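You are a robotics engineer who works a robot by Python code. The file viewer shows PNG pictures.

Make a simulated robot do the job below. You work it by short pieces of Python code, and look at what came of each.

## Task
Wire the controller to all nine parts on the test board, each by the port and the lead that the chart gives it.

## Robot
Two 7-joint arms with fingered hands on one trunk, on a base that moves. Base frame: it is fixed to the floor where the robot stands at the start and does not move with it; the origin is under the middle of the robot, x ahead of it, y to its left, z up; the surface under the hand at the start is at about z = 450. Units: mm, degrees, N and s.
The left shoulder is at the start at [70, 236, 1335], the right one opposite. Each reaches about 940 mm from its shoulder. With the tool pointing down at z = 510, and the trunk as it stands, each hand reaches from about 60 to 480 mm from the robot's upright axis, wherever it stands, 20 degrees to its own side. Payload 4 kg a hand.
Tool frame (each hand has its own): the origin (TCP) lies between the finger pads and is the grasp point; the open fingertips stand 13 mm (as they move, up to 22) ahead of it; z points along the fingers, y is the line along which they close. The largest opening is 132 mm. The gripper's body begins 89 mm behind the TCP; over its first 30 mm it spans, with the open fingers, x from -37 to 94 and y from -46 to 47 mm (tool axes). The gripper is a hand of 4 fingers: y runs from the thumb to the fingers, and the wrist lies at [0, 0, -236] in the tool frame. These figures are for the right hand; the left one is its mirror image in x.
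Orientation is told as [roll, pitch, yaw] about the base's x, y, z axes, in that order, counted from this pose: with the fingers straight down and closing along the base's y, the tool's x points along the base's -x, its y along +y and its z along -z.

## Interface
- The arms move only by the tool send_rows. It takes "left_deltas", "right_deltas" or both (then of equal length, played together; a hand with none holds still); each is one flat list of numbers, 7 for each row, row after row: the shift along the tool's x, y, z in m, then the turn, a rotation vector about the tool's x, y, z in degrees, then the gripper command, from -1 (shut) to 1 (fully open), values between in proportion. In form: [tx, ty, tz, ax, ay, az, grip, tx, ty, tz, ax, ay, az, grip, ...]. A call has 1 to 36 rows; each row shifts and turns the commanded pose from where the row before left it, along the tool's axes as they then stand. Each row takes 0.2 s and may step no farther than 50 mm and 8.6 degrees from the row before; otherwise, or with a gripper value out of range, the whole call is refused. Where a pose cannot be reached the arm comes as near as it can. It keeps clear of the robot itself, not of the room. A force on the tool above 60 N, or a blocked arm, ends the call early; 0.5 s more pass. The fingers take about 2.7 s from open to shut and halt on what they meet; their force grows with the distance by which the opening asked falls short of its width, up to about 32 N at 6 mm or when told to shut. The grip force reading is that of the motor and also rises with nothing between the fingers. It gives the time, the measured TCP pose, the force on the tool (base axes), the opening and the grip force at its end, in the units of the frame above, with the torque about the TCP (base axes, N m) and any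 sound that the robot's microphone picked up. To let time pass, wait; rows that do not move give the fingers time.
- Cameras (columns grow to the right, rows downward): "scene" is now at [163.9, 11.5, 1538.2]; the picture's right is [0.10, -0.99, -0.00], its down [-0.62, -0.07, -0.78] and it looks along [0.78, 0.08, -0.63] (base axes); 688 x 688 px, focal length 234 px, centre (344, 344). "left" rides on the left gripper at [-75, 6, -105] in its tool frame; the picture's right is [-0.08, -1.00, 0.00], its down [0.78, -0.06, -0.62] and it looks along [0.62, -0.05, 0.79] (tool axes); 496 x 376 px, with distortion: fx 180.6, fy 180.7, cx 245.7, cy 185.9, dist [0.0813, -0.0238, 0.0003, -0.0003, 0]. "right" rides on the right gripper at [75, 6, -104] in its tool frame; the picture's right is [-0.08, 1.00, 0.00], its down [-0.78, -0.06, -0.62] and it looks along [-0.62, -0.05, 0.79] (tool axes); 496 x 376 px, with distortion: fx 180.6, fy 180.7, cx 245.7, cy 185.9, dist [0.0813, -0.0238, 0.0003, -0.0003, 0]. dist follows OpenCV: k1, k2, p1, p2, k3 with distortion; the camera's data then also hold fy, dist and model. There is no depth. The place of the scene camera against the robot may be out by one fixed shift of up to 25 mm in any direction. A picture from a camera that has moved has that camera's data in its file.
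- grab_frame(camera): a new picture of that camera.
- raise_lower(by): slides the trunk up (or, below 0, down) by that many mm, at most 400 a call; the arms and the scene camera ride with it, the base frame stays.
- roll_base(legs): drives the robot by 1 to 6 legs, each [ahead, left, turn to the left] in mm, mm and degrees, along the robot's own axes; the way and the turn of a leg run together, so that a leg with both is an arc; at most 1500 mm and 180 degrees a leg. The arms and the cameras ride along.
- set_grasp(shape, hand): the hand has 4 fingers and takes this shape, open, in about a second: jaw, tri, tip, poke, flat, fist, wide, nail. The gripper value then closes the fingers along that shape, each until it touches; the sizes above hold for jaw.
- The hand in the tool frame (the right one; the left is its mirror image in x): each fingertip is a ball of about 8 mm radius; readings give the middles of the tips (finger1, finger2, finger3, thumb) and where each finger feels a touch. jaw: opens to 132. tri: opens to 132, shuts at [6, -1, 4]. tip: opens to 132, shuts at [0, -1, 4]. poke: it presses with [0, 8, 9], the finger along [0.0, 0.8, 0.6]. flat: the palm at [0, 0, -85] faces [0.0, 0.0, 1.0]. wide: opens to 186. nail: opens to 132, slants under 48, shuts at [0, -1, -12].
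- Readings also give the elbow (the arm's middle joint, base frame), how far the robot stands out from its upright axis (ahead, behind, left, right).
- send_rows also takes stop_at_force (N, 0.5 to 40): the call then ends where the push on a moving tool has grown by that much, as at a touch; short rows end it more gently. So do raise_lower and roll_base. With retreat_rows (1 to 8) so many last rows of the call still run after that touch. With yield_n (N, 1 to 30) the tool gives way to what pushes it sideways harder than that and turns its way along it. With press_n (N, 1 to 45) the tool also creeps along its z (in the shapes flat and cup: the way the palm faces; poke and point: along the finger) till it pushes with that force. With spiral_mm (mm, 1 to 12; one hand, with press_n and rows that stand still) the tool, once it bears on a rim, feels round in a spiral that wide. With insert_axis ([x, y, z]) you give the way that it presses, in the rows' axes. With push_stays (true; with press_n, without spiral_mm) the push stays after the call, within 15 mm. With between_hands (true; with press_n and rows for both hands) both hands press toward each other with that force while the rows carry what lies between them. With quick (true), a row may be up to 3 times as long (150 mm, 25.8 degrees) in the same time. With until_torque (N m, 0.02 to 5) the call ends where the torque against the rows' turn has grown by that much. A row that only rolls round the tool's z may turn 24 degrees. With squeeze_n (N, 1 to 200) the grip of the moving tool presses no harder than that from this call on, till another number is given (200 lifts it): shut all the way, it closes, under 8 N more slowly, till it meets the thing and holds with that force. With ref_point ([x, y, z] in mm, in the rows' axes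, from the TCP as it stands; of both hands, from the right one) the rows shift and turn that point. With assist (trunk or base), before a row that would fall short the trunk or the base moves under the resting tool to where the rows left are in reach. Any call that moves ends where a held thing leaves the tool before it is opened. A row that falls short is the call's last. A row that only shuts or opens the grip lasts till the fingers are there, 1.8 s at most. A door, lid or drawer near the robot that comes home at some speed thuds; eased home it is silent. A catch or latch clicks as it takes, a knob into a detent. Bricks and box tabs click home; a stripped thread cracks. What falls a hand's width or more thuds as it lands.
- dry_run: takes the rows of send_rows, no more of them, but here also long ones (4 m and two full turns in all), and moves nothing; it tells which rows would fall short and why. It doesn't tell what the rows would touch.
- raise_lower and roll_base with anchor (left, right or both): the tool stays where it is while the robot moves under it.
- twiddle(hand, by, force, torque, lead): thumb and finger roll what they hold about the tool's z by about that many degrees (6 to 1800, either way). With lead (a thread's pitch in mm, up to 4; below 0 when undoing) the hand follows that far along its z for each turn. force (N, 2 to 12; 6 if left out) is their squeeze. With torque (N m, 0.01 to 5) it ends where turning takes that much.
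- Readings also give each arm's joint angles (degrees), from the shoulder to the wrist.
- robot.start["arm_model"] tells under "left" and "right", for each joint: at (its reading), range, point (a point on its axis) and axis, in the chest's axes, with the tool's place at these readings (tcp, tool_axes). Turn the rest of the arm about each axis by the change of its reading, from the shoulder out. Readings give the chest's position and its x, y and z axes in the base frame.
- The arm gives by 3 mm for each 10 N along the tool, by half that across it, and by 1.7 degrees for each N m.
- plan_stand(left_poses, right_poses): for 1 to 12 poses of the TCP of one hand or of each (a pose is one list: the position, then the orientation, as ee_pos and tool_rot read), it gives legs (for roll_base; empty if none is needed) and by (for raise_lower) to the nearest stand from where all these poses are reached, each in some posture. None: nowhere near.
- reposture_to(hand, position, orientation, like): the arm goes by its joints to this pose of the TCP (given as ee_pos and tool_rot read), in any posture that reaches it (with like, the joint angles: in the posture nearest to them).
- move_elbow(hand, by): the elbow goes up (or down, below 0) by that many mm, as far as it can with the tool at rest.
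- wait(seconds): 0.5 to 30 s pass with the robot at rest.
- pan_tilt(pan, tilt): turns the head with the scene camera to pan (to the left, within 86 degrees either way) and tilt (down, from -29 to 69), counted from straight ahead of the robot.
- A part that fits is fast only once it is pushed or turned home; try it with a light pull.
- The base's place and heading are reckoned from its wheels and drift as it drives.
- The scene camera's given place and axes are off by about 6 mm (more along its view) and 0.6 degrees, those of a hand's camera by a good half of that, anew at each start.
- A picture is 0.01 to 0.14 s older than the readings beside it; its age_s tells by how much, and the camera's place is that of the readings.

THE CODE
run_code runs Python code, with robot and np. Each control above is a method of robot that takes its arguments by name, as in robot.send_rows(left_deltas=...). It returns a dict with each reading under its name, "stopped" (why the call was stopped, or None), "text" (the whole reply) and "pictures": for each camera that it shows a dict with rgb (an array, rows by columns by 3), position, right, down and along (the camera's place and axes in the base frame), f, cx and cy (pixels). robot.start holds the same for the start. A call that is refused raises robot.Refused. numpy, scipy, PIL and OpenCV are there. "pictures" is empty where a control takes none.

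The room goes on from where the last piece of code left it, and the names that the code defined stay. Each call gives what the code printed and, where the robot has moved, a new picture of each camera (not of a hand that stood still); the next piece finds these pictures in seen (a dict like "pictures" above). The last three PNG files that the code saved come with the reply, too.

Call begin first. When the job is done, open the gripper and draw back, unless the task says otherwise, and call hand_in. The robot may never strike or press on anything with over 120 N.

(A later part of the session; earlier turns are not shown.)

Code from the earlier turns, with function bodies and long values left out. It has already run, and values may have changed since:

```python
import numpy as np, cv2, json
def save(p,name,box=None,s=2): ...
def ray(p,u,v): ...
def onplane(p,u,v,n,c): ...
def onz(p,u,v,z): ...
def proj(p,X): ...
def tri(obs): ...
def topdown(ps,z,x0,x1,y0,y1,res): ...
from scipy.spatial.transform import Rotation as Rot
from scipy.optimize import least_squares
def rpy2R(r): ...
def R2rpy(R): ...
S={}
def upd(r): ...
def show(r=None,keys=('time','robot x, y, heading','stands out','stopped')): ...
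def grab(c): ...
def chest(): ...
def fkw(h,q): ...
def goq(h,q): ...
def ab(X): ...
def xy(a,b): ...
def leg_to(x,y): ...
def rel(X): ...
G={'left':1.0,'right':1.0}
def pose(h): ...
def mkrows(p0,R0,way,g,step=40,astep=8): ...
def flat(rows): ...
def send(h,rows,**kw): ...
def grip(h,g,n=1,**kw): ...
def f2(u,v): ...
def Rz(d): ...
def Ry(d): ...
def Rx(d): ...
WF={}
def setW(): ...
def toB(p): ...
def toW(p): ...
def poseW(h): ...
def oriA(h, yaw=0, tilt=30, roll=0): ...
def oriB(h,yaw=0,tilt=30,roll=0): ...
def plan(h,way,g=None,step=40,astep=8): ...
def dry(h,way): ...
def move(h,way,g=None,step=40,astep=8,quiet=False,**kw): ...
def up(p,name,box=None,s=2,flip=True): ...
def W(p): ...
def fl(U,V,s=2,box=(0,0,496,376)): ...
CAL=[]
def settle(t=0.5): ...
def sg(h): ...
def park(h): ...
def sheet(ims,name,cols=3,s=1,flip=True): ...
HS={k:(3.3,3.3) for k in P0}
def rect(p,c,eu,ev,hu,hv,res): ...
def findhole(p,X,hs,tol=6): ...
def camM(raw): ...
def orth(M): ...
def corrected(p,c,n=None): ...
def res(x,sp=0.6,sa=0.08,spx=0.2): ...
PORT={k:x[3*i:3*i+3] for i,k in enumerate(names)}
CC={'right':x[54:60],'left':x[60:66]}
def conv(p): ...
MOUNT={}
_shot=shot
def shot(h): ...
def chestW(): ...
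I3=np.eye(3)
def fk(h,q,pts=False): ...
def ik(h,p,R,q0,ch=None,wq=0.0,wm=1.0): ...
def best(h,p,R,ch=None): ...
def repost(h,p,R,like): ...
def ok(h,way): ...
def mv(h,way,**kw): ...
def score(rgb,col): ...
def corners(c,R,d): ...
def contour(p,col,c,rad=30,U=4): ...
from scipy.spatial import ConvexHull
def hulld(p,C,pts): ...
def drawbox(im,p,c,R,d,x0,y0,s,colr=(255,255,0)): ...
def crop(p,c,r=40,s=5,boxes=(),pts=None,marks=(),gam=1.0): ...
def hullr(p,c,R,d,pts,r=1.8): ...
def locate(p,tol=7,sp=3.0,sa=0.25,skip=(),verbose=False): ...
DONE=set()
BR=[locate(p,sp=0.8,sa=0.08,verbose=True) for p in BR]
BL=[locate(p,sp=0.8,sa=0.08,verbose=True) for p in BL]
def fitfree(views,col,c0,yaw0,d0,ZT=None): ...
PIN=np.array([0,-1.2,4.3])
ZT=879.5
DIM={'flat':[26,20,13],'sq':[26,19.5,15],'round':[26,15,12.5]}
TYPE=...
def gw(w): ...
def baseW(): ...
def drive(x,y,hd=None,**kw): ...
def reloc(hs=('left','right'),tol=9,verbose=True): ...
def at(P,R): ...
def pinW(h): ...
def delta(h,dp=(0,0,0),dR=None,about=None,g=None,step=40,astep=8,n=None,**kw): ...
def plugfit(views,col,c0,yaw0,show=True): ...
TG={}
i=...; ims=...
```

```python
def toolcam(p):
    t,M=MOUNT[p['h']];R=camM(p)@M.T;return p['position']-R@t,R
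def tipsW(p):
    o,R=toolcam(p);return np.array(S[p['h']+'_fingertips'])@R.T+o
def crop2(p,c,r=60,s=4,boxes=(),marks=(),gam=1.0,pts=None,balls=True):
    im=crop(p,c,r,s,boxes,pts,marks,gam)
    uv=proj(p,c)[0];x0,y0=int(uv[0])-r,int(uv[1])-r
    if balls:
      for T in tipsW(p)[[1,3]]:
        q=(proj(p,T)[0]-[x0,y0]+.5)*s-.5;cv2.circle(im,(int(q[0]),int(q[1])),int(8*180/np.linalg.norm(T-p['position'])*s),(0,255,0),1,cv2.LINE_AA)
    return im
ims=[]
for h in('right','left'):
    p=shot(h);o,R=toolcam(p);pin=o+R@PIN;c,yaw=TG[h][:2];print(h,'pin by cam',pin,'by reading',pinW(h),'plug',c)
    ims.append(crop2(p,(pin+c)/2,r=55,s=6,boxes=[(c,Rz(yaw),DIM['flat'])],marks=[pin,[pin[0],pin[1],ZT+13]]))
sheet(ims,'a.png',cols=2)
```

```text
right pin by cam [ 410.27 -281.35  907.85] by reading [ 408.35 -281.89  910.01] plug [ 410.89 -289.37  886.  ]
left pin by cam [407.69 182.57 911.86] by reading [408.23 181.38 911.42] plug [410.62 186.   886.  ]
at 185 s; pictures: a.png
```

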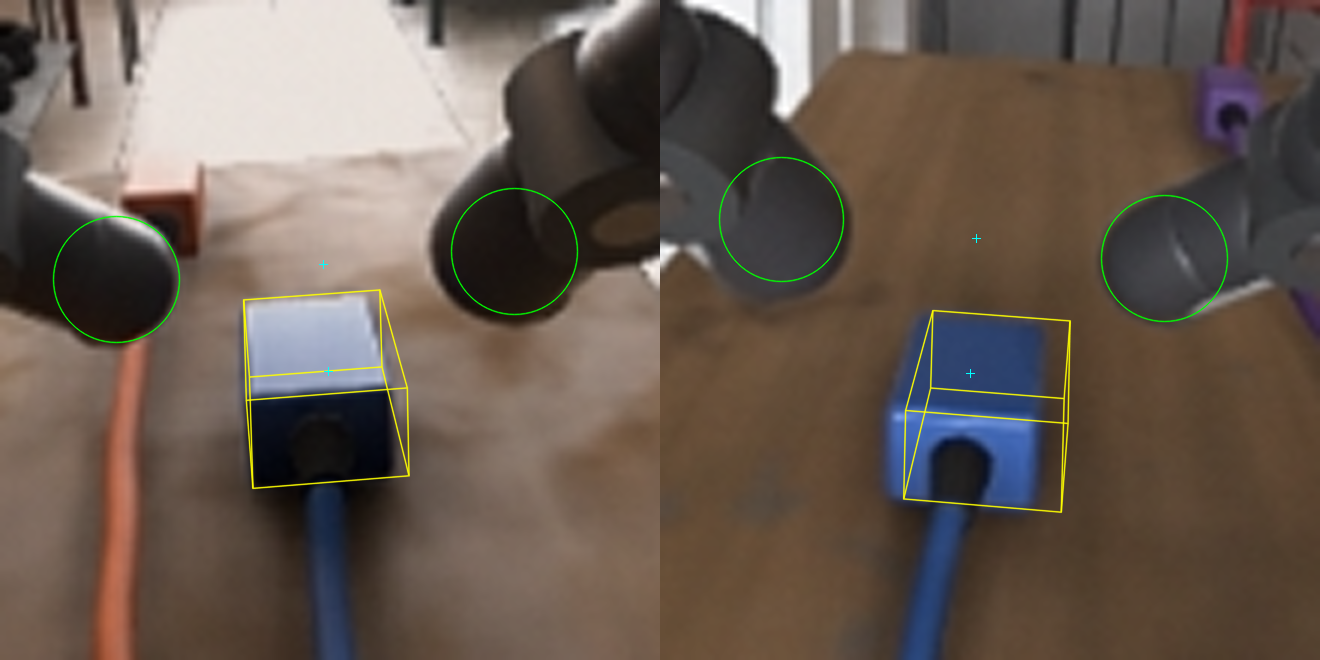

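```python
def Fw(h,r=None): 
    r=r or S;return WF['R'].T@np.array(r[h+'_ft_force'])
delta('right',[1.3,-2.5,-12]);print(pinW('right'))
r=delta('right',[0,0,-14],step=1.5,stop_at_force=2.5);print(r['text'][:1500])
print(pinW('right'))
p=shot('right');o,R=toolcam(p);print(o+R@PIN)
sheet([crop2(p,o+R@PIN,r=55,s=6)],'a.png',cols=1)
```

```text
[ 410.12 -286.54  896.51]
right at [ 411.8 -282.7  897.4] err [ 0.5  1.6 11.2] 0.1 F [ 0.1 -0.1  3. ] w 31.3 q [  32.   14.  -64.   66.   66. -106.  -17.] STOP stopped in row 5 (right hand): the force on the tool changed by as much as was asked; the commanded pose now lies on the row's line, as far along as the tool got
time: 186.8
left_ee_pos: [1084.5, 138.4, 915.0]
left_tool_rot: [0.1, 31.1, 133.9]
left_ft_force: [-0.6, 0.2, 0.9]
left_ft_torque: [-0.02, 0.03, 0.0]
left_grip_width: 32.1
left_finger_force: 0.1
left_shape: tip
left_fingertips: [[-22.3, 101.1, -11.6], [-0.4, 22.2, 4.9], [23.4, 101.4, -11.0], [0.2, -25.8, 3.2]]
left_joint angles: [33.3, 14.6, -65.4, 70.9, 57.7, -109.7, -9.3]
left_elbow: [1324.3, 271.3, 1179.8]
right_ee_pos: [760.9, 468.2, 897.4]
right_tool_rot: [0.2, -31.1, 134.1]
right_ft_force: [-0.2, 0.0, 3.0]
right_ft_torque: [-0.05, 0.06, 0.02]
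right_grip_width: 31.3
right_finger_force: 0.1
right_shape: tip
right_fingertips: [[23.3, 102.7, -12.7], [-0.3, 24.3, 5.0], [-23.5, 100.3, -10.8], [0.5, -24.7, 3.4]]
right_joint angles: [31.7, 13.9, -63.6, 66.3, 65.8, -106.5, -17.2]
right_elbow: [915.8, 691.2, 1171.1]
right joints allow a turn about the tool's z of: [200.0, -270.0]
trunk travel left (down, up): [-939.0, 1.0]
robot x, y, heading: [1304.7, 671.0, -135.1]
stands out: [646.0, 288.0, 379.0, 375.0]
chest position: [1304.8, 666.7, 1459.8]
chest axes: [[-0.7092, -0.705, -0.0033], [0.705, -0.7092, -0.0001], [-0.0023, -0.0023, 1.0]]
head pan, tilt: [0.0, 35.0]
stopped in row 5 (right hand): the force on the tool changed by as much as was asked; the commanded pose now lies on the row's line, as far along as the tool got
[ 410.66 -284.97  893.71]
[ 410.96 -285.13  892.62]
at 187 s; pictures: scene, right, a.png
```

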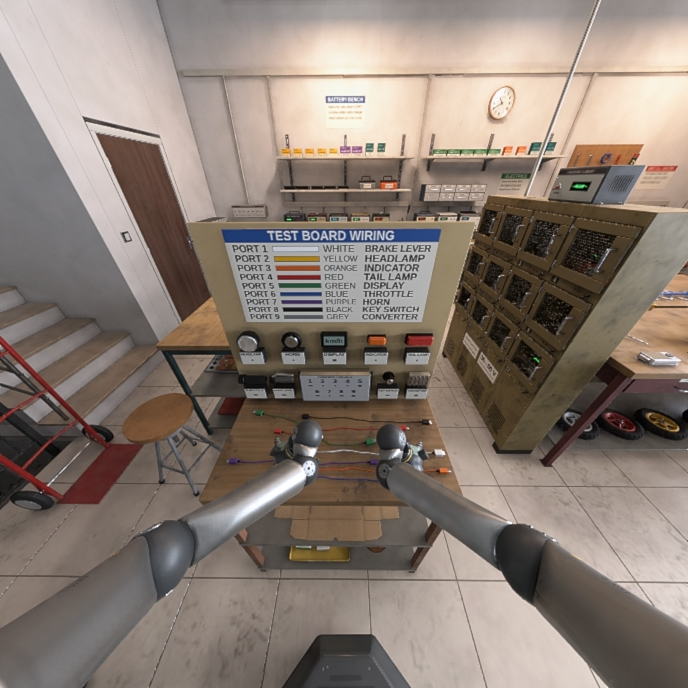

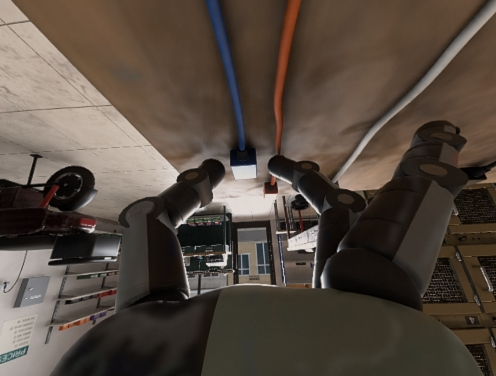

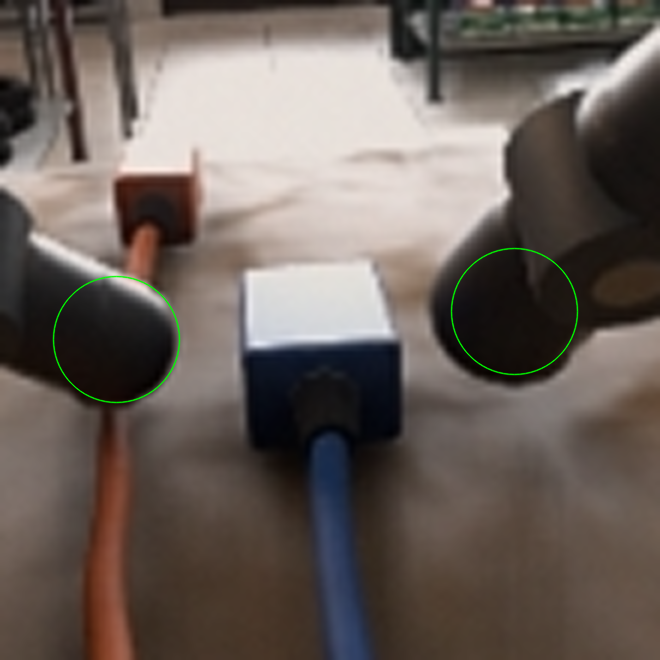

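```python
def rel_(h,dp=(0,0,0),g=None,step=40,n=None,**kw):
    p,R=poseW(h);dp=np.array(dp,float);n=n or max(1,int(np.ceil(np.linalg.norm(dp)/step)))
    r=send(h,[list(R.T@dp/n/1000)+[0,0,0,G[h] if g is None else g]]*n,**kw);return r
def st(h,tag=''):
    print(tag,h,'pin',pinW(h).round(1),'F',Fw(h).round(1),'T',(WF['R'].T@np.array(S[h+'_ft_torque'])).round(2),'w',S[h+'_grip_width'],'gf',S[h+'_finger_force'],(S['stopped'] or '')[:60])
rel_('right',[0,0,2]);grip('right',gw(22.5));st('right')
rel_('right',[0,0,-10],step=1,stop_at_force=2.5);st('right')
p=shot('right');o,R=toolcam(p);print(o+R@PIN,S['right_fingertips'])
sheet([crop2(p,o+R@PIN,r=55,s=6)],'a.png',cols=1)
```

```text
right pin [ 408.9 -285.5  896.2] F [-0.6  0.2  0.7] T [0.03 0.   0.04] w 24.2 gf 0.1 
 right pin [ 409.5 -286.4  890.4] F [ 0.3 -0.4  0.6] T [0.01 0.02 0.  ] w 24.1 gf 0.0 stopped in row 7 (right hand): the force on the tool changed
[ 409.37 -285.13  890.91] [[23.2, 102.1, -12.3], [-0.2, 20.4, 4.8], [-23.1, 100.1, -11.5], [0.4, -22.0, 3.2]]
at 191 s; pictures: scene, right, a.png
```

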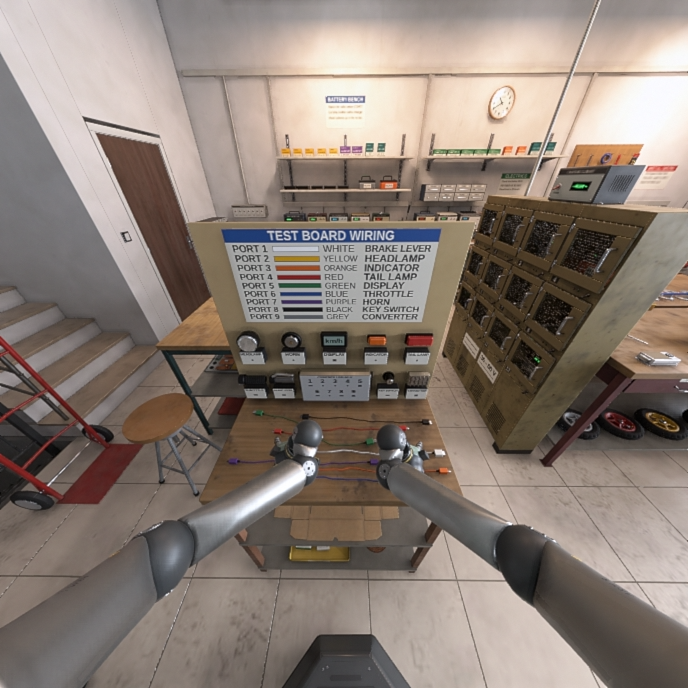

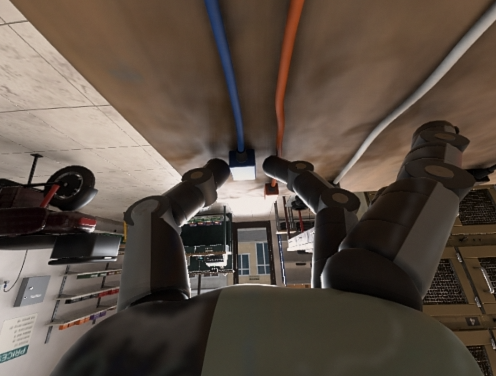

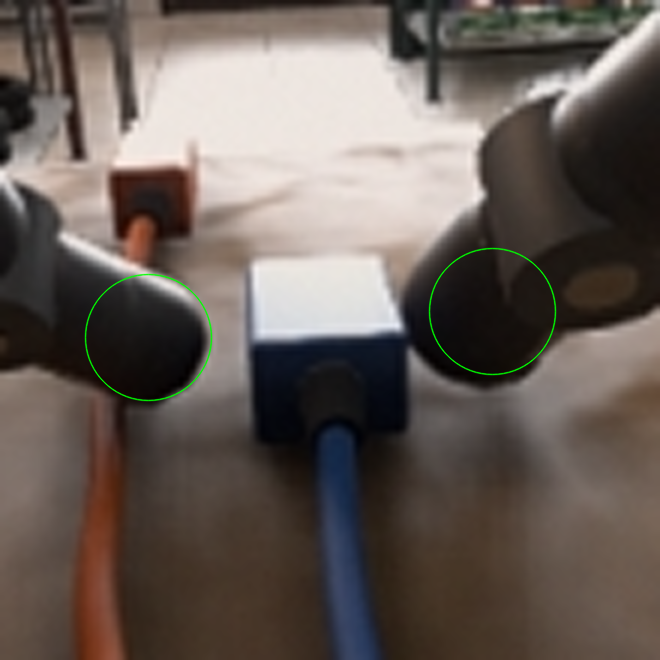

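```python
rel_('right',[1.3,0.8,0]);
for i in range(4):
    rel_('right',[0,0,-1]);r=settle();st('right');print('   mean',WF['R'].T@np.array(r['right_mean force']),[k for k in r if 'touch' in k or 'feel' in k])
    if r['right_mean force'][2]>5:break
p=shot('right');o,R=toolcam(p);print(o+R@PIN,S['right_fingertips']);print(r['text'][500:1200])
sheet([crop2(p,o+R@PIN,r=55,s=6)],'a.png',cols=1)
```

```text
right pin [ 409.9 -284.8  892.4] F [-0.2 -0.2  3.9] T [-0.08  0.1   0.08] w 23.6 gf 0.0 
   mean [-0.18 -0.88  3.97] ['right_touch']
 right pin [ 410.  -284.8  892.2] F [-0.9 -1.9  7. ] T [-0.06  0.2   0.01] w 24.7 gf 0.0 
   mean [-1.32 -1.6   7.47] ['right_touch']
[ 411.8  -284.27  891.72] [[23.2, 102.1, -12.3], [-0.2, 20.4, 4.8], [-23.1, 102.7, -12.1], [-0.2, -22.0, 4.4]]
_rot: [-0.3, -31.2, 134.4]
right_ft_force: [-0.7, 2.0, 7.0]
right_mean force: [-0.17, 2.07, 7.47]
right_ft_torque: [0.18, -0.1, 0.01]
right_grip_width: 24.7
right_finger_force: 0.0
right_shape: tip
right_fingertips: [[23.2, 102.1, -12.3], [-0.2, 20.4, 4.8], [-23.1, 102.7, -12.1], [-0.2, -22.0, 4.4]]
right_touch: [-, -, -, [6.0, -25.4, 14.1]]
right_joint angles: [31.6, 13.3, -62.8, 65.4, 65.1, -106.0, -17.4]
right_elbow: [918.0, 688.6, 1177.7]
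trunk travel left (down, up): [-939.0, 1.0]
robot x, y, heading: [1304.7, 671.0, -135.1]
stands out: [646.0, 288.0, 379.0, 372.0]
chest position: [1306.5, 665.6, 1458.5]
chest axes: [[-0.7093, -0.7049, -0.0026], [0.7049, -0.7093, -0.0001], [-0.0018, -0.
at 194 s; pictures: scene, a.png
```

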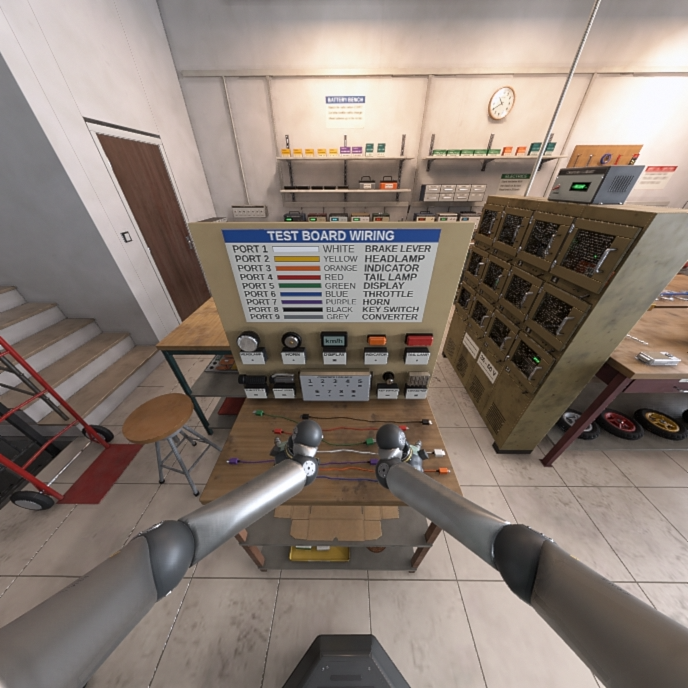

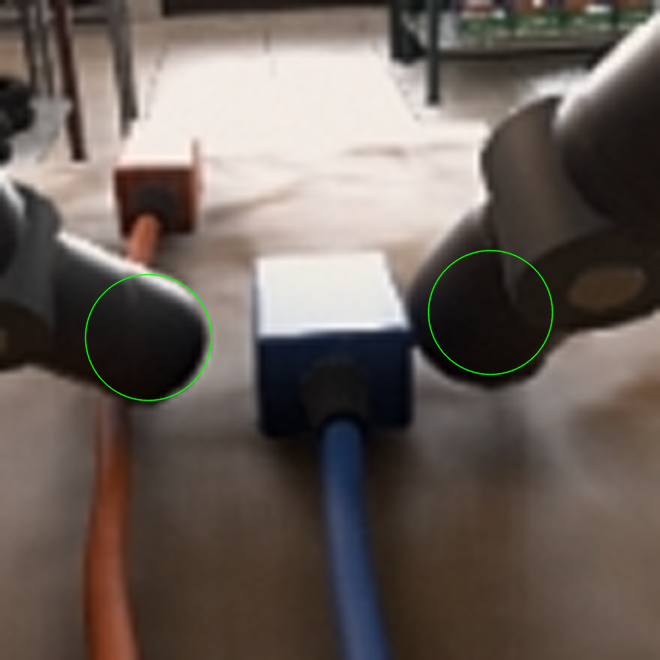

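```python
def look(h,r=45,s=5,**kw):
    p=shot(h);o,R=toolcam(p);return crop2(p,o+R@PIN,r=r,s=s,**kw)
rel_('right',[0,0,1.0]);
r=grip('right',-1,squeeze_n=15);st('right');print(r['right_fingertips'],r.get('right_touch'))
ims=[look('right',balls=False)]
r=rel_('right',[0,0,10],step=3);r=settle();st('right');print(r['right_fingertips'],r.get('right_touch'))
ims.append(look('right',balls=False))
sheet(ims,'a.png',cols=2)
```

```text
right pin [ 410.4 -285.2  891.6] F [-1.  -0.9  2. ] T [-0.01  0.08 -0.01] w 14.9 gf 14.7 
[[22.5, 93.4, -5.4], [-0.1, 13.9, 4.6], [-22.8, 93.2, -3.7], [-0.2, -17.5, 2.6]] [None, [0.3, 9.5, 4.8], None, [1.2, -10.7, 4.3]]
 right pin [ 410.  -285.3  900.8] F [ 0.5  0.5 -0.1] T [-0.04 -0.02  0.02] w 14.2 gf 6.8 
[[23.4, 78.5, 2.9], [0.0, 15.5, 5.0], [-23.4, 76.8, 3.8], [-0.2, -17.5, 2.6]] [None, [-0.1, 8.4, 4.5], None, [0.4, -9.7, 3.9]]
at 198 s; pictures: scene, right, a.png
```

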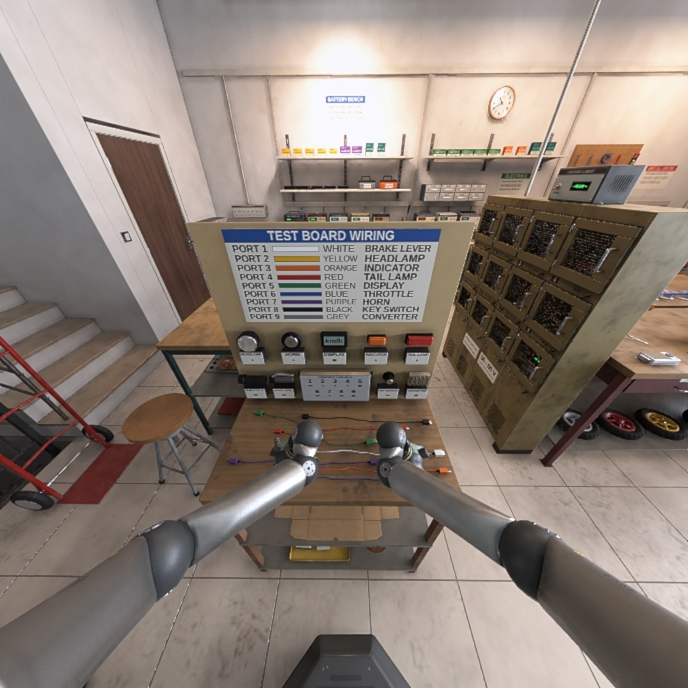

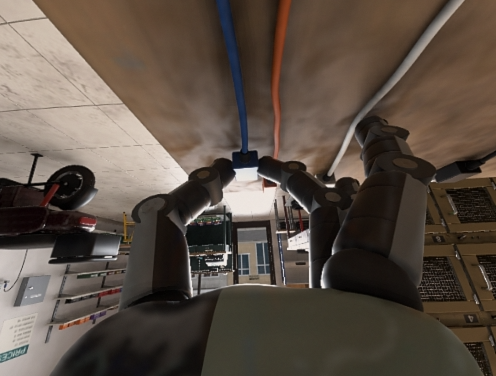

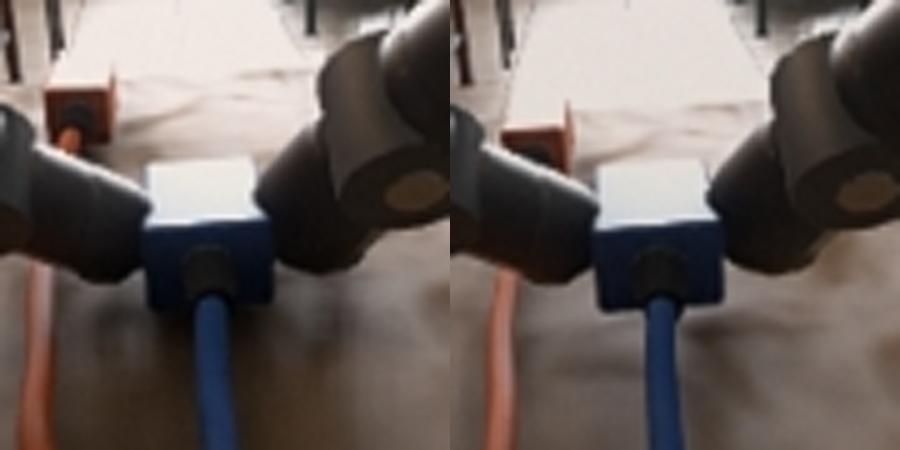

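```python
for i in range(4):
    r=settle(1.0);print(r['right_grip_width'],r['right_finger_force'],r['right_fingertips'],r.get('right_touch'))
sheet([look('right',balls=False)],'a.png',cols=1)
```

```text
14.2 6.2 [[23.4, 78.5, 2.9], [0.0, 15.5, 5.0], [-23.4, 76.8, 3.8], [-0.2, -17.5, 2.6]] [None, [-0.1, 9.0, 4.7], None, [-0.1, -10.0, 4.0]]
14.2 7.2 [[23.4, 78.5, 2.9], [0.0, 15.5, 5.0], [-23.4, 76.8, 3.8], [-0.2, -17.5, 2.6]] [None, [0.1, 9.4, 5.1], None, [-0.5, -9.2, 3.7]]
14.2 7.3 [[23.4, 78.5, 2.9], [0.0, 15.5, 5.0], [-23.4, 76.8, 3.8], [-0.2, -17.5, 2.6]] [None, [0.4, 8.9, 5.1], None, [-0.4, -10.6, 3.5]]
14.2 6.8 [[23.4, 78.5, 2.9], [0.0, 15.5, 5.0], [-23.4, 76.8, 3.8], [-0.2, -17.5, 2.6]] [None, [-0.7, 9.2, 4.8], None, [0.1, -9.6, 4.3]]
at 202 s; pictures: scene, a.png
```

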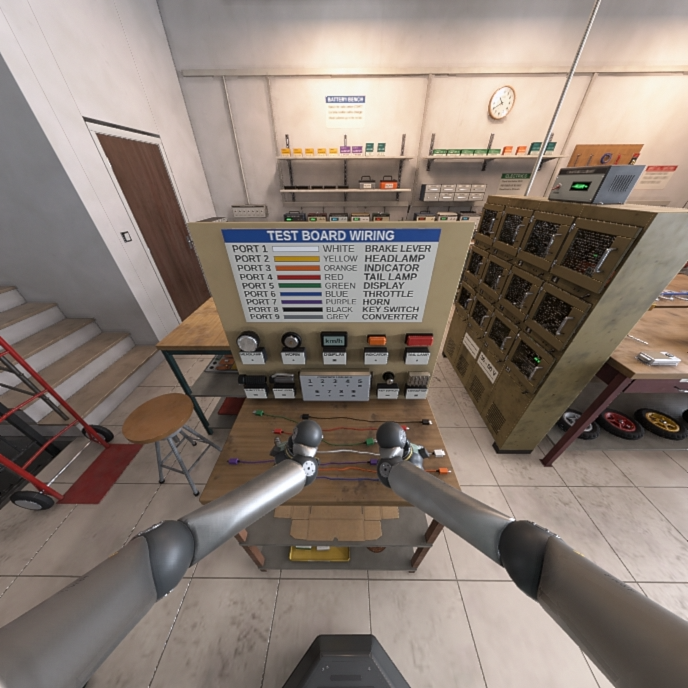

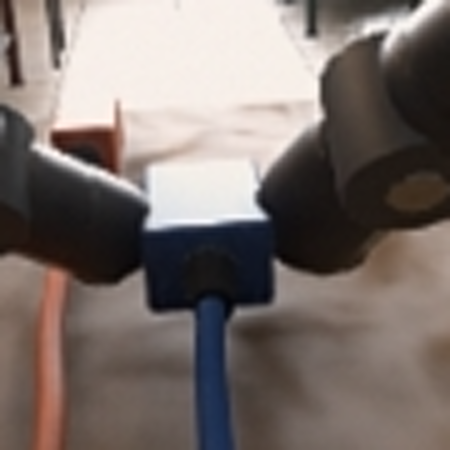

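```python
ims=[]
for sq in (25,200):
    r=grip('right',-1,n=3,squeeze_n=sq);print(sq,r['stopped'],r['right_grip_width'],r['right_finger_force'],r['right_fingertips'],r.get('right_touch'))
    r=settle(1.0);print(r['right_grip_width'],r['right_finger_force'],r['right_fingertips'],r.get('right_touch'))
    ims.append(look('right',balls=False))
sheet(ims,'a.png',cols=2)
```

```text
25 None 14.8 10.8 [[23.4, 78.5, 2.9], [0.0, 15.5, 5.0], [-23.1, 77.9, 4.4], [-0.4, -16.1, 3.3]] [None, [0.2, 9.1, 6.0], None, [-0.4, -9.8, 2.6]]
14.8 11.7 [[23.4, 78.5, 2.9], [0.0, 15.5, 5.0], [-23.1, 77.9, 4.4], [-0.4, -16.1, 3.3]] [None, [0.2, 10.3, 4.3], None, [0.4, -9.2, 3.4]]
200 None 14.7 14.3 [[23.4, 78.5, 2.9], [0.0, 15.5, 5.0], [-23.1, 77.9, 4.4], [-0.4, -16.1, 3.3]] [None, [0.2, 9.4, 5.2], None, [0.2, -9.6, 2.8]]
14.7 15.1 [[23.4, 78.5, 2.9], [0.0, 15.5, 5.0], [-23.1, 77.9, 4.4], [-0.4, -16.1, 3.3]] [None, [-0.2, 10.6, 5.4], None, [0.3, -9.5, 3.2]]
at 205 s; pictures: scene, a.png
```

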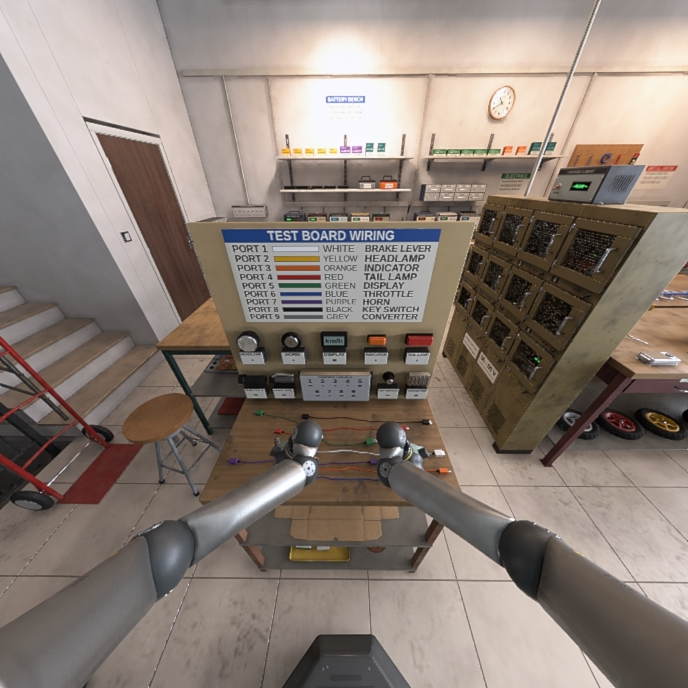

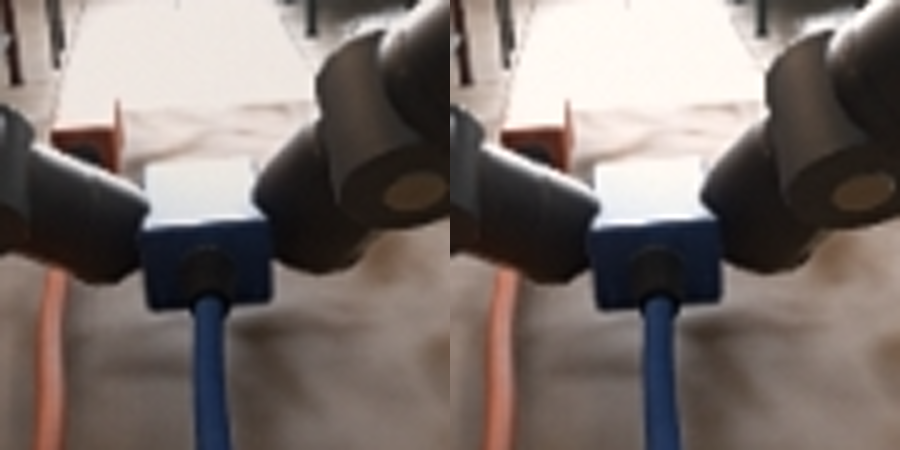

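```python
def ft(h,tag=''):
    print(tag,'w',S[h+'_grip_width'],'gf',S[h+'_finger_force'],S[h+'_fingertips'],S.get(h+'_touch'),'F',Fw(h).round(1))
def upd(r):
    for k in('left_touch','right_touch','sound','left_mean force','right_mean force'):
        if 'time' in r: S.pop(k,None)
    for k,x in r.items():
        if k!='pictures': S[k]=x
    return r
grip('right',gw(9),n=4);ft('right','9')
rel_('right',[0,0,-9],step=2);ft('right','down')
grip('right',gw(26));ft('right','open');settle(1.0);ft('right','open')
grip('right',gw(10));ft('right','10');
for i in range(3): settle(1.0);ft('right','10')
sheet([look('right',balls=False)],'a.png',cols=1)
```

```text
9 w 13.7 gf 4.2 [[23.4, 78.5, 2.9], [0.1, 15.7, 5.8], [-23.1, 77.9, 4.4], [0.5, -17.9, 3.9]] [None, [-0.1, 9.6, 5.2], None, [-0.5, -9.1, 3.9]] F [-0.   0.4  0.9]
down w 13.9 gf 10.0 [[22.8, 85.0, 1.0], [0.1, 14.7, 4.5], [-22.6, 79.4, 2.4], [0.3, -15.5, 3.3]] [[27.1, 87.7, 4.1], [-0.3, 10.6, 5.2], None, [0.1, -9.3, 4.1]] F [-1.5 -1.1  6.9]
open w 28.3 gf 0.1 [[22.7, 102.7, -10.6], [0.0, 22.2, 4.0], [-23.0, 101.7, -11.0], [-0.3, -24.5, 2.7]] None F [-0.3  0.3  0. ]
open w 28.3 gf 0.1 [[22.4, 102.5, -12.1], [0.0, 22.2, 4.0], [-23.2, 101.3, -9.7], [-0.3, -24.5, 2.7]] None F [ 0.2 -1.  -1. ]
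10 w 16.9 gf 20.8 [[22.2, 94.7, -6.6], [0.1, 12.9, 4.1], [-23.8, 92.3, -4.1], [0.0, -17.7, 1.9]] [None, [0.0, 7.6, 4.8], None, [-0.6, -11.1, 3.0]] F [0.1 0.6 0.3]
10 w 16.6 gf 17.7 [[23.3, 85.5, 1.1], [0.1, 12.9, 4.1], [-22.8, 80.7, 3.0], [0.1, -17.2, 3.4]] [[27.3, 84.6, 7.2], [0.1, 7.7, 4.0], None, [-0.1, -11.6, 2.7]] F [ 0.4  0.1 -0.4]
10 w 16.4 gf 16.0 [[22.1, 85.0, 0.4], [0.3, 12.4, 5.2], [-22.3, 78.2, 4.1], [0.1, -17.2, 3.4]] [[26.6, 85.6, 7.5], [0.0, 7.8, 4.4], None, [-0.2, -9.9, 3.1]] F [ 0.1 -0.2  0.3]
10 w 16.7 gf 16.3 [[23.7, 82.4, 2.0], [0.3, 12.4, 5.2], [-22.3, 78.2, 4.1], [0.1, -17.2, 3.4]] [[25.7, 82.6, 8.4], [0.2, 8.1, 3.8], None, [-0.3, -10.2, 2.5]] F [0.1 0.3 2.5]
at 216 s; pictures: scene, right, a.png
```

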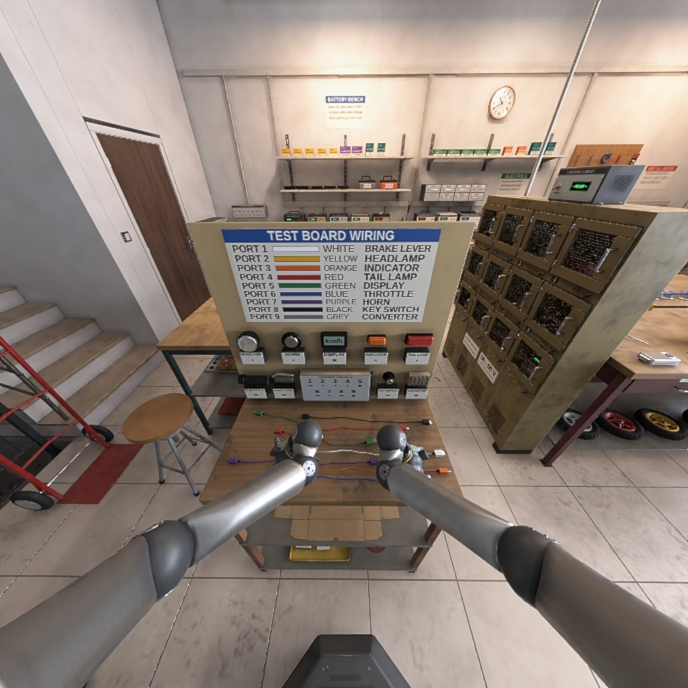

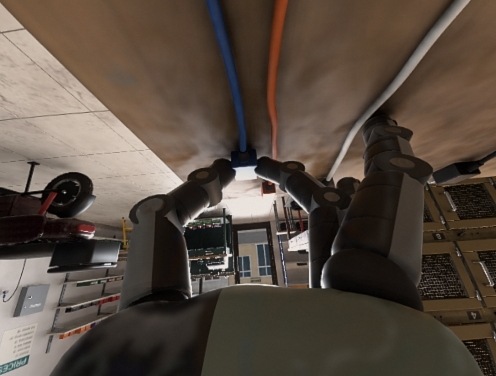

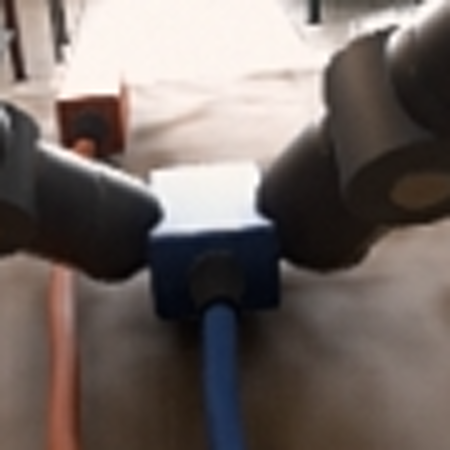

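```python
def meanF(h,t=0.5):
    r=settle(t);return WF['R'].T@np.array(r[h+'_mean force'])
def touchdown(h,f=4.0,maxd=14):
    rel_(h,[0,0,-maxd],step=1.5,stop_at_force=3)
    for i in range(6):
        F=meanF(h)
        if F[2]>f-1: break
        rel_(h,[0,0,-min(1.0,(f-F[2])/3.5)])
    p=shot(h);o,R=toolcam(p)
    print(h,'down: F',F.round(1),'pin',pinW(h).round(1),(o+R@PIN).round(1),'touch',S.get(h+'_touch'))
grip('right',gw(25));rel_('right',[0,0,4])
delta('right',[0,-1.0,0],dR=Rz(10))
ims=[look('right',balls=False)]
touchdown('right');ims.append(look('right',balls=False))
grip('right',-1,squeeze_n=200);ft('right','shut');ims.append(look('right',balls=False))
rel_('right',[0,0,15],step=5);settle(1.0);ft('right','up');ims.append(look('right',balls=False))
sheet(ims,'a.png',cols=4,s=0.9)
```

```text
right down: F [-0.8  0.6  3.3] pin [ 410.1 -285.8  895. ] [ 411.4 -285.5  895.1] touch [[26.5, 84.1, 6.9], None, None, None]
shut w 17.3 gf 32.2 [[23.8, 93.1, -3.8], [0.5, 14.6, 5.0], [-23.0, 93.2, -3.7], [0.3, -15.9, 2.0]] [None, [-0.3, 8.5, 3.8], None, [0.3, -9.8, 2.5]] F [0.  0.  1.4]
up w 17.3 gf 31.9 [[23.3, 77.4, 3.6], [0.5, 14.6, 5.0], [-23.1, 87.4, 0.2], [0.3, -15.9, 2.0]] [None, [-0.3, 8.8, 3.7], None, [-0.4, -10.0, 3.6]] F [ 0.1 -0.6  0.1]
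at 225 s; pictures: scene, right, a.png
```

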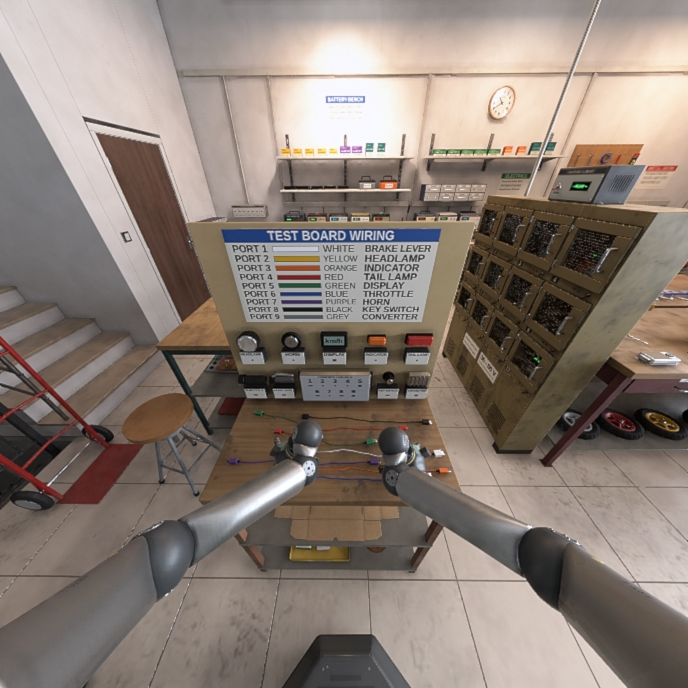

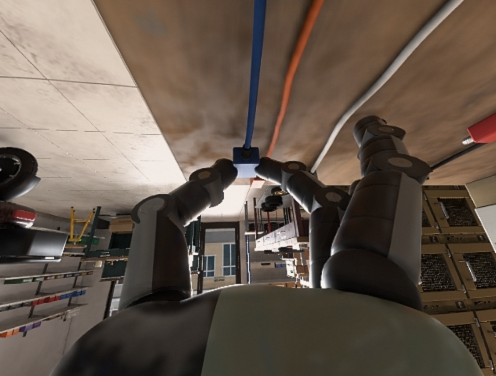

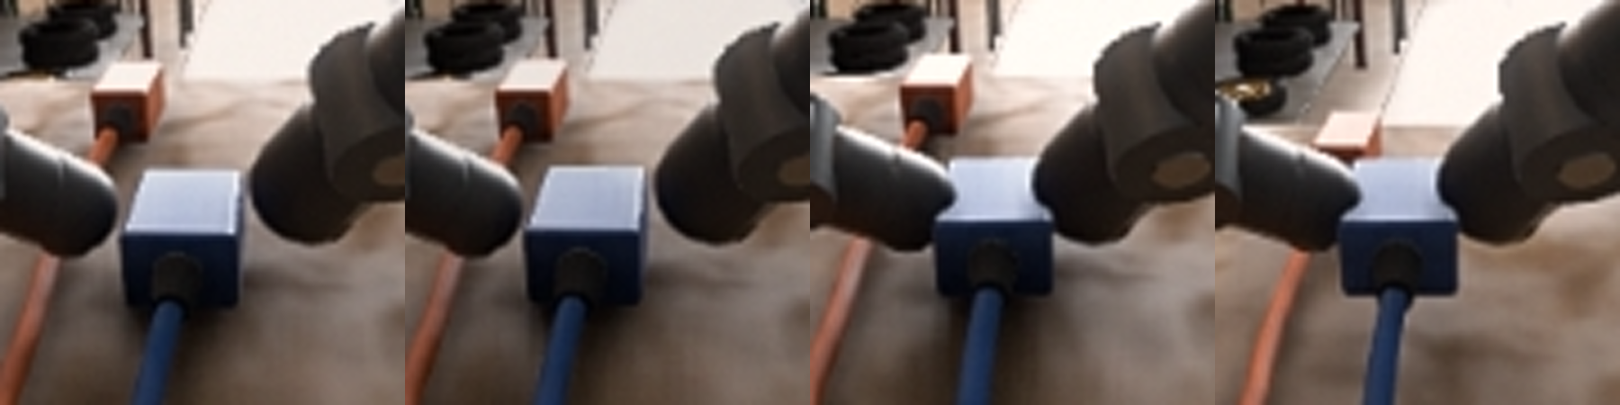

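```python
def boxedges(p,c,R,d,r=1.3,step=1.5):
    d=np.array(d,float);hh=d/2-r;cam=R.T@(p['position']-c);out=[]
    for a in range(3):
        b_,c_=[i for i in range(3) if i!=a]
        for sb in(-1,1):
            for sc in(-1,1):
                vb=cam[b_]*sb>d[b_]/2;vc=cam[c_]*sc>d[c_]/2
                if not(vb or vc): continue
                for t in np.arange(-hh[a]+0.8,hh[a]-0.79,step):
                    X=np.zeros(3);X[a]=t;X[b_]=sb*hh[b_];X[c_]=sc*hh[c_];e=I3[a];o=sb*I3[b_]+sc*I3[c_]
                    n=np.cross(e,cam-X);n/=np.linalg.norm(n)
                    if vb and vc:
                        w=0.5
                        if min(cam[b_]*sb-d[b_]/2,cam[c_]*sc-d[c_]/2)<0.2*np.linalg.norm(cam): continue
                        X=X+r*o/2**.5
                    else:
                        if n@o<0:n=-n
                        X=X+r*n;w=1
                    out.append(np.r_[X,e,w])
    return np.array(out)
def seg_ray(o,X,A,B):
    # distance between segment AB and the sight segments o->X
    ts=np.linspace(0,1,8)[:,None];Q=A+ts*(B-A);D=X-o;L=np.linalg.norm(D,axis=1);D=D/L[:,None]
    s=np.clip((Q-o)@D.T,0,L+3);return np.linalg.norm(Q[:,None]-(o+s[...,None]*D),axis=2).min(0)
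def fingersegs(p):
    o,R=toolcam(p);T=np.array(p['tips']);return [(o+R@T[1],o+R@(T[1]+[0,25,-18]),9.6),(o+R@T[3],o+R@(T[3]+[0,-22,-20]),11.5),(o+R@T[0],o+R@np.array([T[0][0],45,-80]),12),(o+R@T[2],o+R@np.array([T[2][0],45,-80]),12)]
def shot(h):
    p=_shot(h)
    if h in CC: p=corrected(p,CC[h]);p['tips']=np.array(S[h+'_fingertips'],float)
    return p
def edgefit(views,c,R,d,prior=(3,3,3,8,8,10),occ=(),iters=(3.0,2.0,1.2,1.0),cp=None,Rp=None,r=1.3):
    c=np.array(c,float);cp=c.copy() if cp is None else cp;Rp=R.copy() if Rp is None else Rp;x=np.r_[c-cp,np.degrees(cv2.Rodrigues(Rp.T@R)[0].ravel())]
    ap=lambda x:(cp+x[:3],Rp@cv2.Rodrigues(np.radians(x[3:]))[0])
    imgs=[np.sqrt(p['rgb'].astype(np.float32)+8)*12 for p in views]
    for rng in iters:
        c,R=ap(x);data=[]
        for p,img in zip(views,imgs):
            E=boxedges(p,c,R,d,r);X=c+E[:,:3]@R.T;keep=np.ones(len(E),bool)
            segs=list(occ)+(fingersegs(p) if 'tips' in p else [])+[(c+R@[-d[0]/2-2,0,0],c+R@[-d[0]/2-9,0,0],4.6),(c+R@[-d[0]/2-9,0,0],c+R@[-d[0]/2-45,0,-3],4.0)]
            for A,B,rad in segs: keep&=seg_ray(p['position'],X,A,B)>rad
            E=E[keep];X=X[keep]
            if len(E)<3: continue
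            uv=proj(p,X);t=proj(p,X+E[:,3:6]@R.T*0.5)-uv;t/=np.linalg.norm(t,axis=1)[:,None];n=t[:,::-1]*[1,-1]
            ss=np.arange(-rng-1,rng+1.01,0.125);Q=(uv[:,None]+ss[None,:,None]*n[:,None])
            pr=sum(cv2.remap(img,(Q+k*t[:,None])[...,0].astype('f'),(Q+k*t[:,None])[...,1].astype('f'),cv2.INTER_CUBIC) for k in(-.7,0,.7))/3
            g=np.linalg.norm(pr[:,8:]-pr[:,:-8],axis=2);s2=ss[4:-4];gw_=g*np.exp(-0.5*(s2/(rng*1.1))**2)
            j=gw_.argmax(1);off=[];wt=[]
            for i in range(len(E)):
                lo,hi=max(0,j[i]-5),min(len(s2),j[i]+6);gg=np.maximum(g[i,lo:hi]-0.7*g[i,j[i]],0);off.append((gg@s2[lo:hi])/(gg.sum()+1e-9));wt.append(min(1,g[i,j[i]]/18)**2*E[i,6]*(abs(s2[j[i]])<rng+.3))
            data.append((p,E[:,:3],uv+np.array(off)[:,None]*n,n,np.array(wt)))
        def f(x):
            c,R=ap(x);return np.concatenate([((proj(p,c+X@R.T)-U)*n).sum(1)*w/0.5 for p,X,U,n,w in data]+[x/np.array(prior)])
        s=least_squares(f,x,loss='cauchy',f_scale=1.0,diff_step=None,x_scale=1.0);x=s.x
    c,R=ap(x);sd=np.sqrt(np.diag(np.linalg.inv(s.jac.T@s.jac)))
    return c,R,sd,[dd[2][dd[4]>0.3] for dd in data],s
def ypr(R): return Rot.from_matrix(R).as_euler('ZYX',degrees=True)
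def nomR(h,tilt=31): return oriA(h,0,tilt).T   # plug axes in the tool frame
p=shot('right');o,Rt=toolcam(p);R=Rt@nomR('right');c=o+Rt@PIN+R@[3,0,-7]
c,R,sd,pts,s=edgefit([p],c,R,[26,19,13]);print('rel pin',R.T@(c-o-Rt@PIN),'ypr in hand',ypr((Rt@nomR('right')).T@R),sd)
sheet([crop2(p,c,r=30,s=10,boxes=[(c,R,[26,19,13])],pts=pts[0]),crop2(p,c,r=30,s=10,balls=False)],'a.png',cols=2)
```

```text
rel pin [ 3.76  2.08 -5.86] ypr in hand [-7.74  1.14  0.1 ] [0.39 2.3  1.11 2.13 0.94 1.56]
at 225 s; pictures: a.png
```

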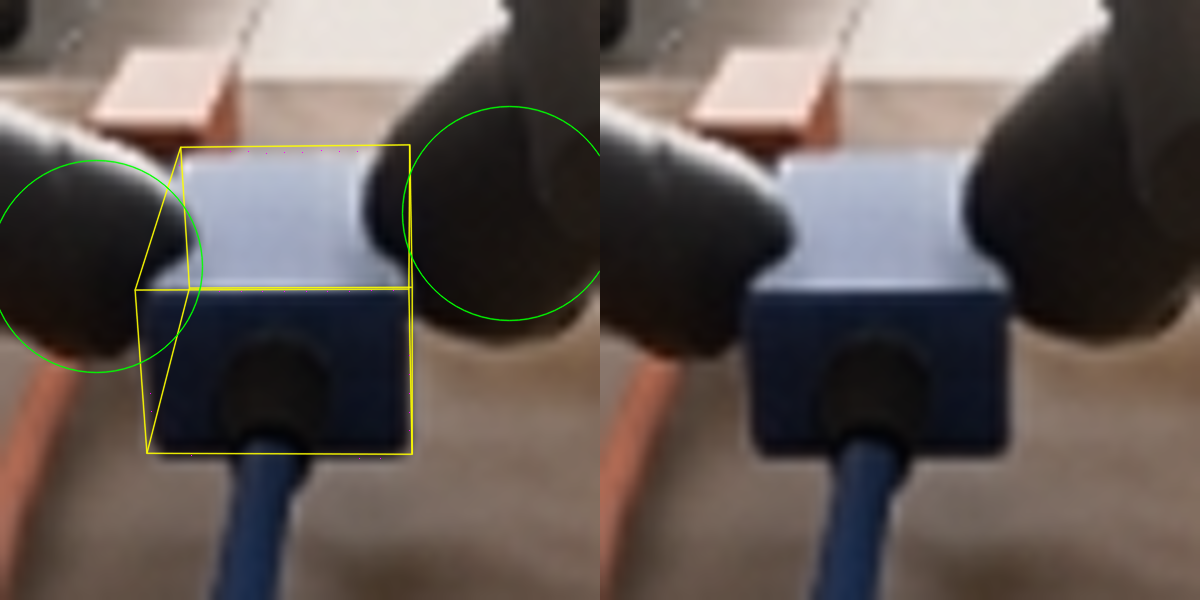

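```python
rel_('right',[0,0,-16],step=2,stop_at_force=4);ft('right','down')
grip('right',gw(30));settle(0.6);ft('right','open');rel_('right',[0,0,4]);settle(0.6);ft('right','open')
grip('right',gw(23));ft('right','narrow')
ims=[look('right',balls=False)]
touchdown('right');ims.append(look('right',balls=False))
grip('right',-1,squeeze_n=200);ft('right','shut');ims.append(look('right',balls=False))
rel_('right',[0,0,15],step=5);settle(1.0);ft('right','up');ims.append(look('right',balls=False))
sheet(ims,'a.png',cols=4,s=0.9)
```

```text
down w 17.3 gf 31.7 [[23.3, 77.4, 3.6], [0.5, 14.6, 5.0], [-23.1, 87.4, 0.2], [0.3, -15.9, 2.0]] [None, [0.4, 9.3, 3.9], None, [-0.3, -9.7, 3.8]] F [-0.2 -1.9  1.4]
open w 31.2 gf 0.1 [[22.8, 102.2, -13.3], [0.3, 24.1, 5.3], [-23.0, 102.4, -12.4], [0.8, -24.7, 3.1]] None F [0.7 0.9 0.7]
open w 31.2 gf 0.0 [[22.8, 102.2, -13.3], [0.3, 24.1, 5.3], [-23.0, 102.4, -12.4], [0.8, -24.7, 3.1]] None F [-0.1 -0.1  0.3]
narrow w 24.7 gf 0.1 [[23.0, 101.5, -11.2], [0.6, 19.9, 4.8], [-23.5, 99.0, -8.9], [-0.6, -22.1, 3.8]] None F [-0.6  0.1  0. ]
right down: F [0.8 0.2 3.5] pin [ 409.7 -286.4  891.9] [ 411.1 -284.9  890.7] touch [None, None, None, [5.5, -23.3, 14.1]]
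shut w 15.6 gf 31.5 [[23.1, 93.5, -4.2], [0.5, 13.3, 4.6], [-22.7, 94.3, -4.7], [0.1, -15.5, 2.1]] [[26.2, 92.9, 1.0], [-0.4, 10.2, 4.7], None, [-0.1, -9.0, 3.0]] F [-0.5 -0.4  2.2]
up w 14.8 gf 14.1 [[22.8, 78.2, 4.1], [-0.8, 13.9, 5.0], [-22.5, 78.1, 4.1], [-0.2, -16.2, 3.2]] [None, [-0.3, 8.7, 4.2], None, [-1.3, -9.5, 3.5]] F [-0.5 -0.1 -0.1]
at 240 s; pictures: scene, right, a.png
```

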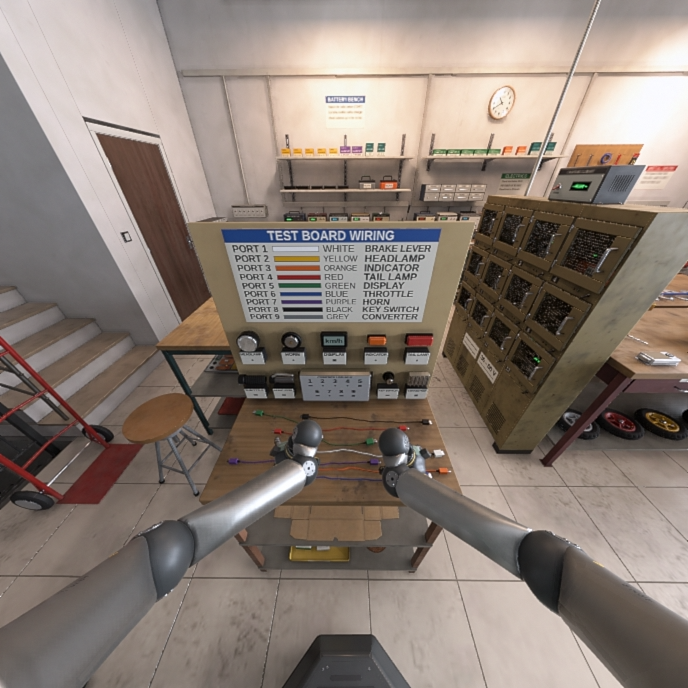

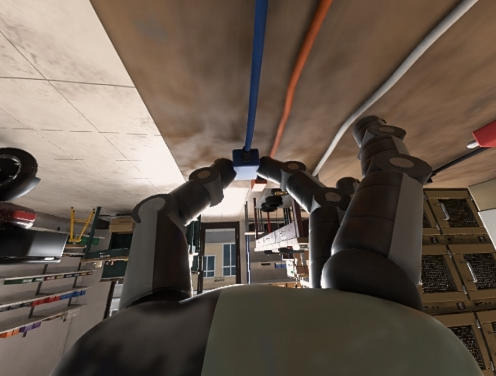

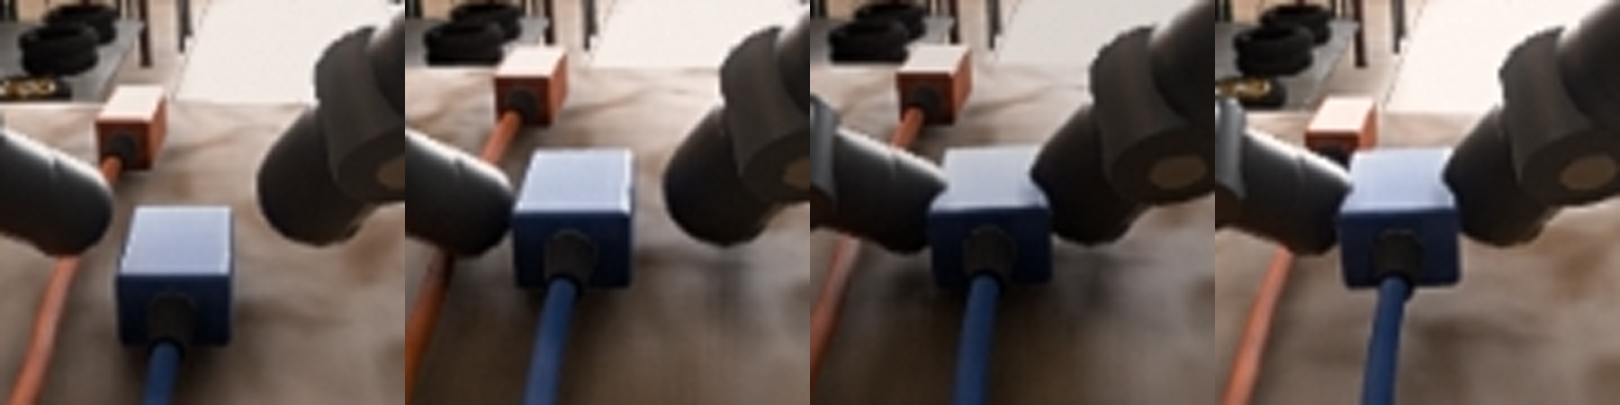

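```python
delta('left',[0,0,0],dR=Rz(-11),g=gw(24))
p=shot('left');c,yaw,i=plugfit([p],'blue',[407,186],90);o,R=toolcam(p);pin=o+R@PIN
tgt=np.array([c[0],181.0,0]);d=tgt-pin;d[2]=ZT+18-pin[2];print(d)
rel_('left',d);ims=[look('left',balls=False)]
touchdown('left');ims.append(look('left',balls=False))
grip('left',-1,squeeze_n=200);ft('left','shut');ims.append(look('left',balls=False))
rel_('left',[0,0,15],step=5);settle(1.0);ft('left','up');ims.append(look('left',balls=False))
sheet(ims,'a.png',cols=4,s=0.9)
```

```text
blue plug [408.3 187.5 886. ] yaw 88.5 res 0.43
[  0.5   -1.95 -14.35]
left down: F [-0.2  0.4  4.2] pin [408.1 179.1 890.9] [409.  179.7 891.5] touch [None, None, None, [-5.7, -25.7, 14.3]]
shut w 15.2 gf 31.7 [[-23.2, 95.8, -6.0], [-0.5, 12.6, 3.9], [22.8, 97.3, -7.5], [-0.4, -17.4, 3.4]] [None, [-0.4, 8.6, 3.7], None, [-0.5, -11.9, 4.7]] F [-0.4  0.2  2.7]
up w 14.9 gf 14.3 [[-23.0, 77.6, 3.2], [0.2, 13.6, 5.2], [22.1, 79.1, 3.5], [-1.0, -18.2, 2.8]] [None, [0.2, 7.9, 3.9], None, [1.2, -10.9, 4.0]] F [ 1.3 -0.3 -0.5]
at 250 s; pictures: scene, left, a.png
```

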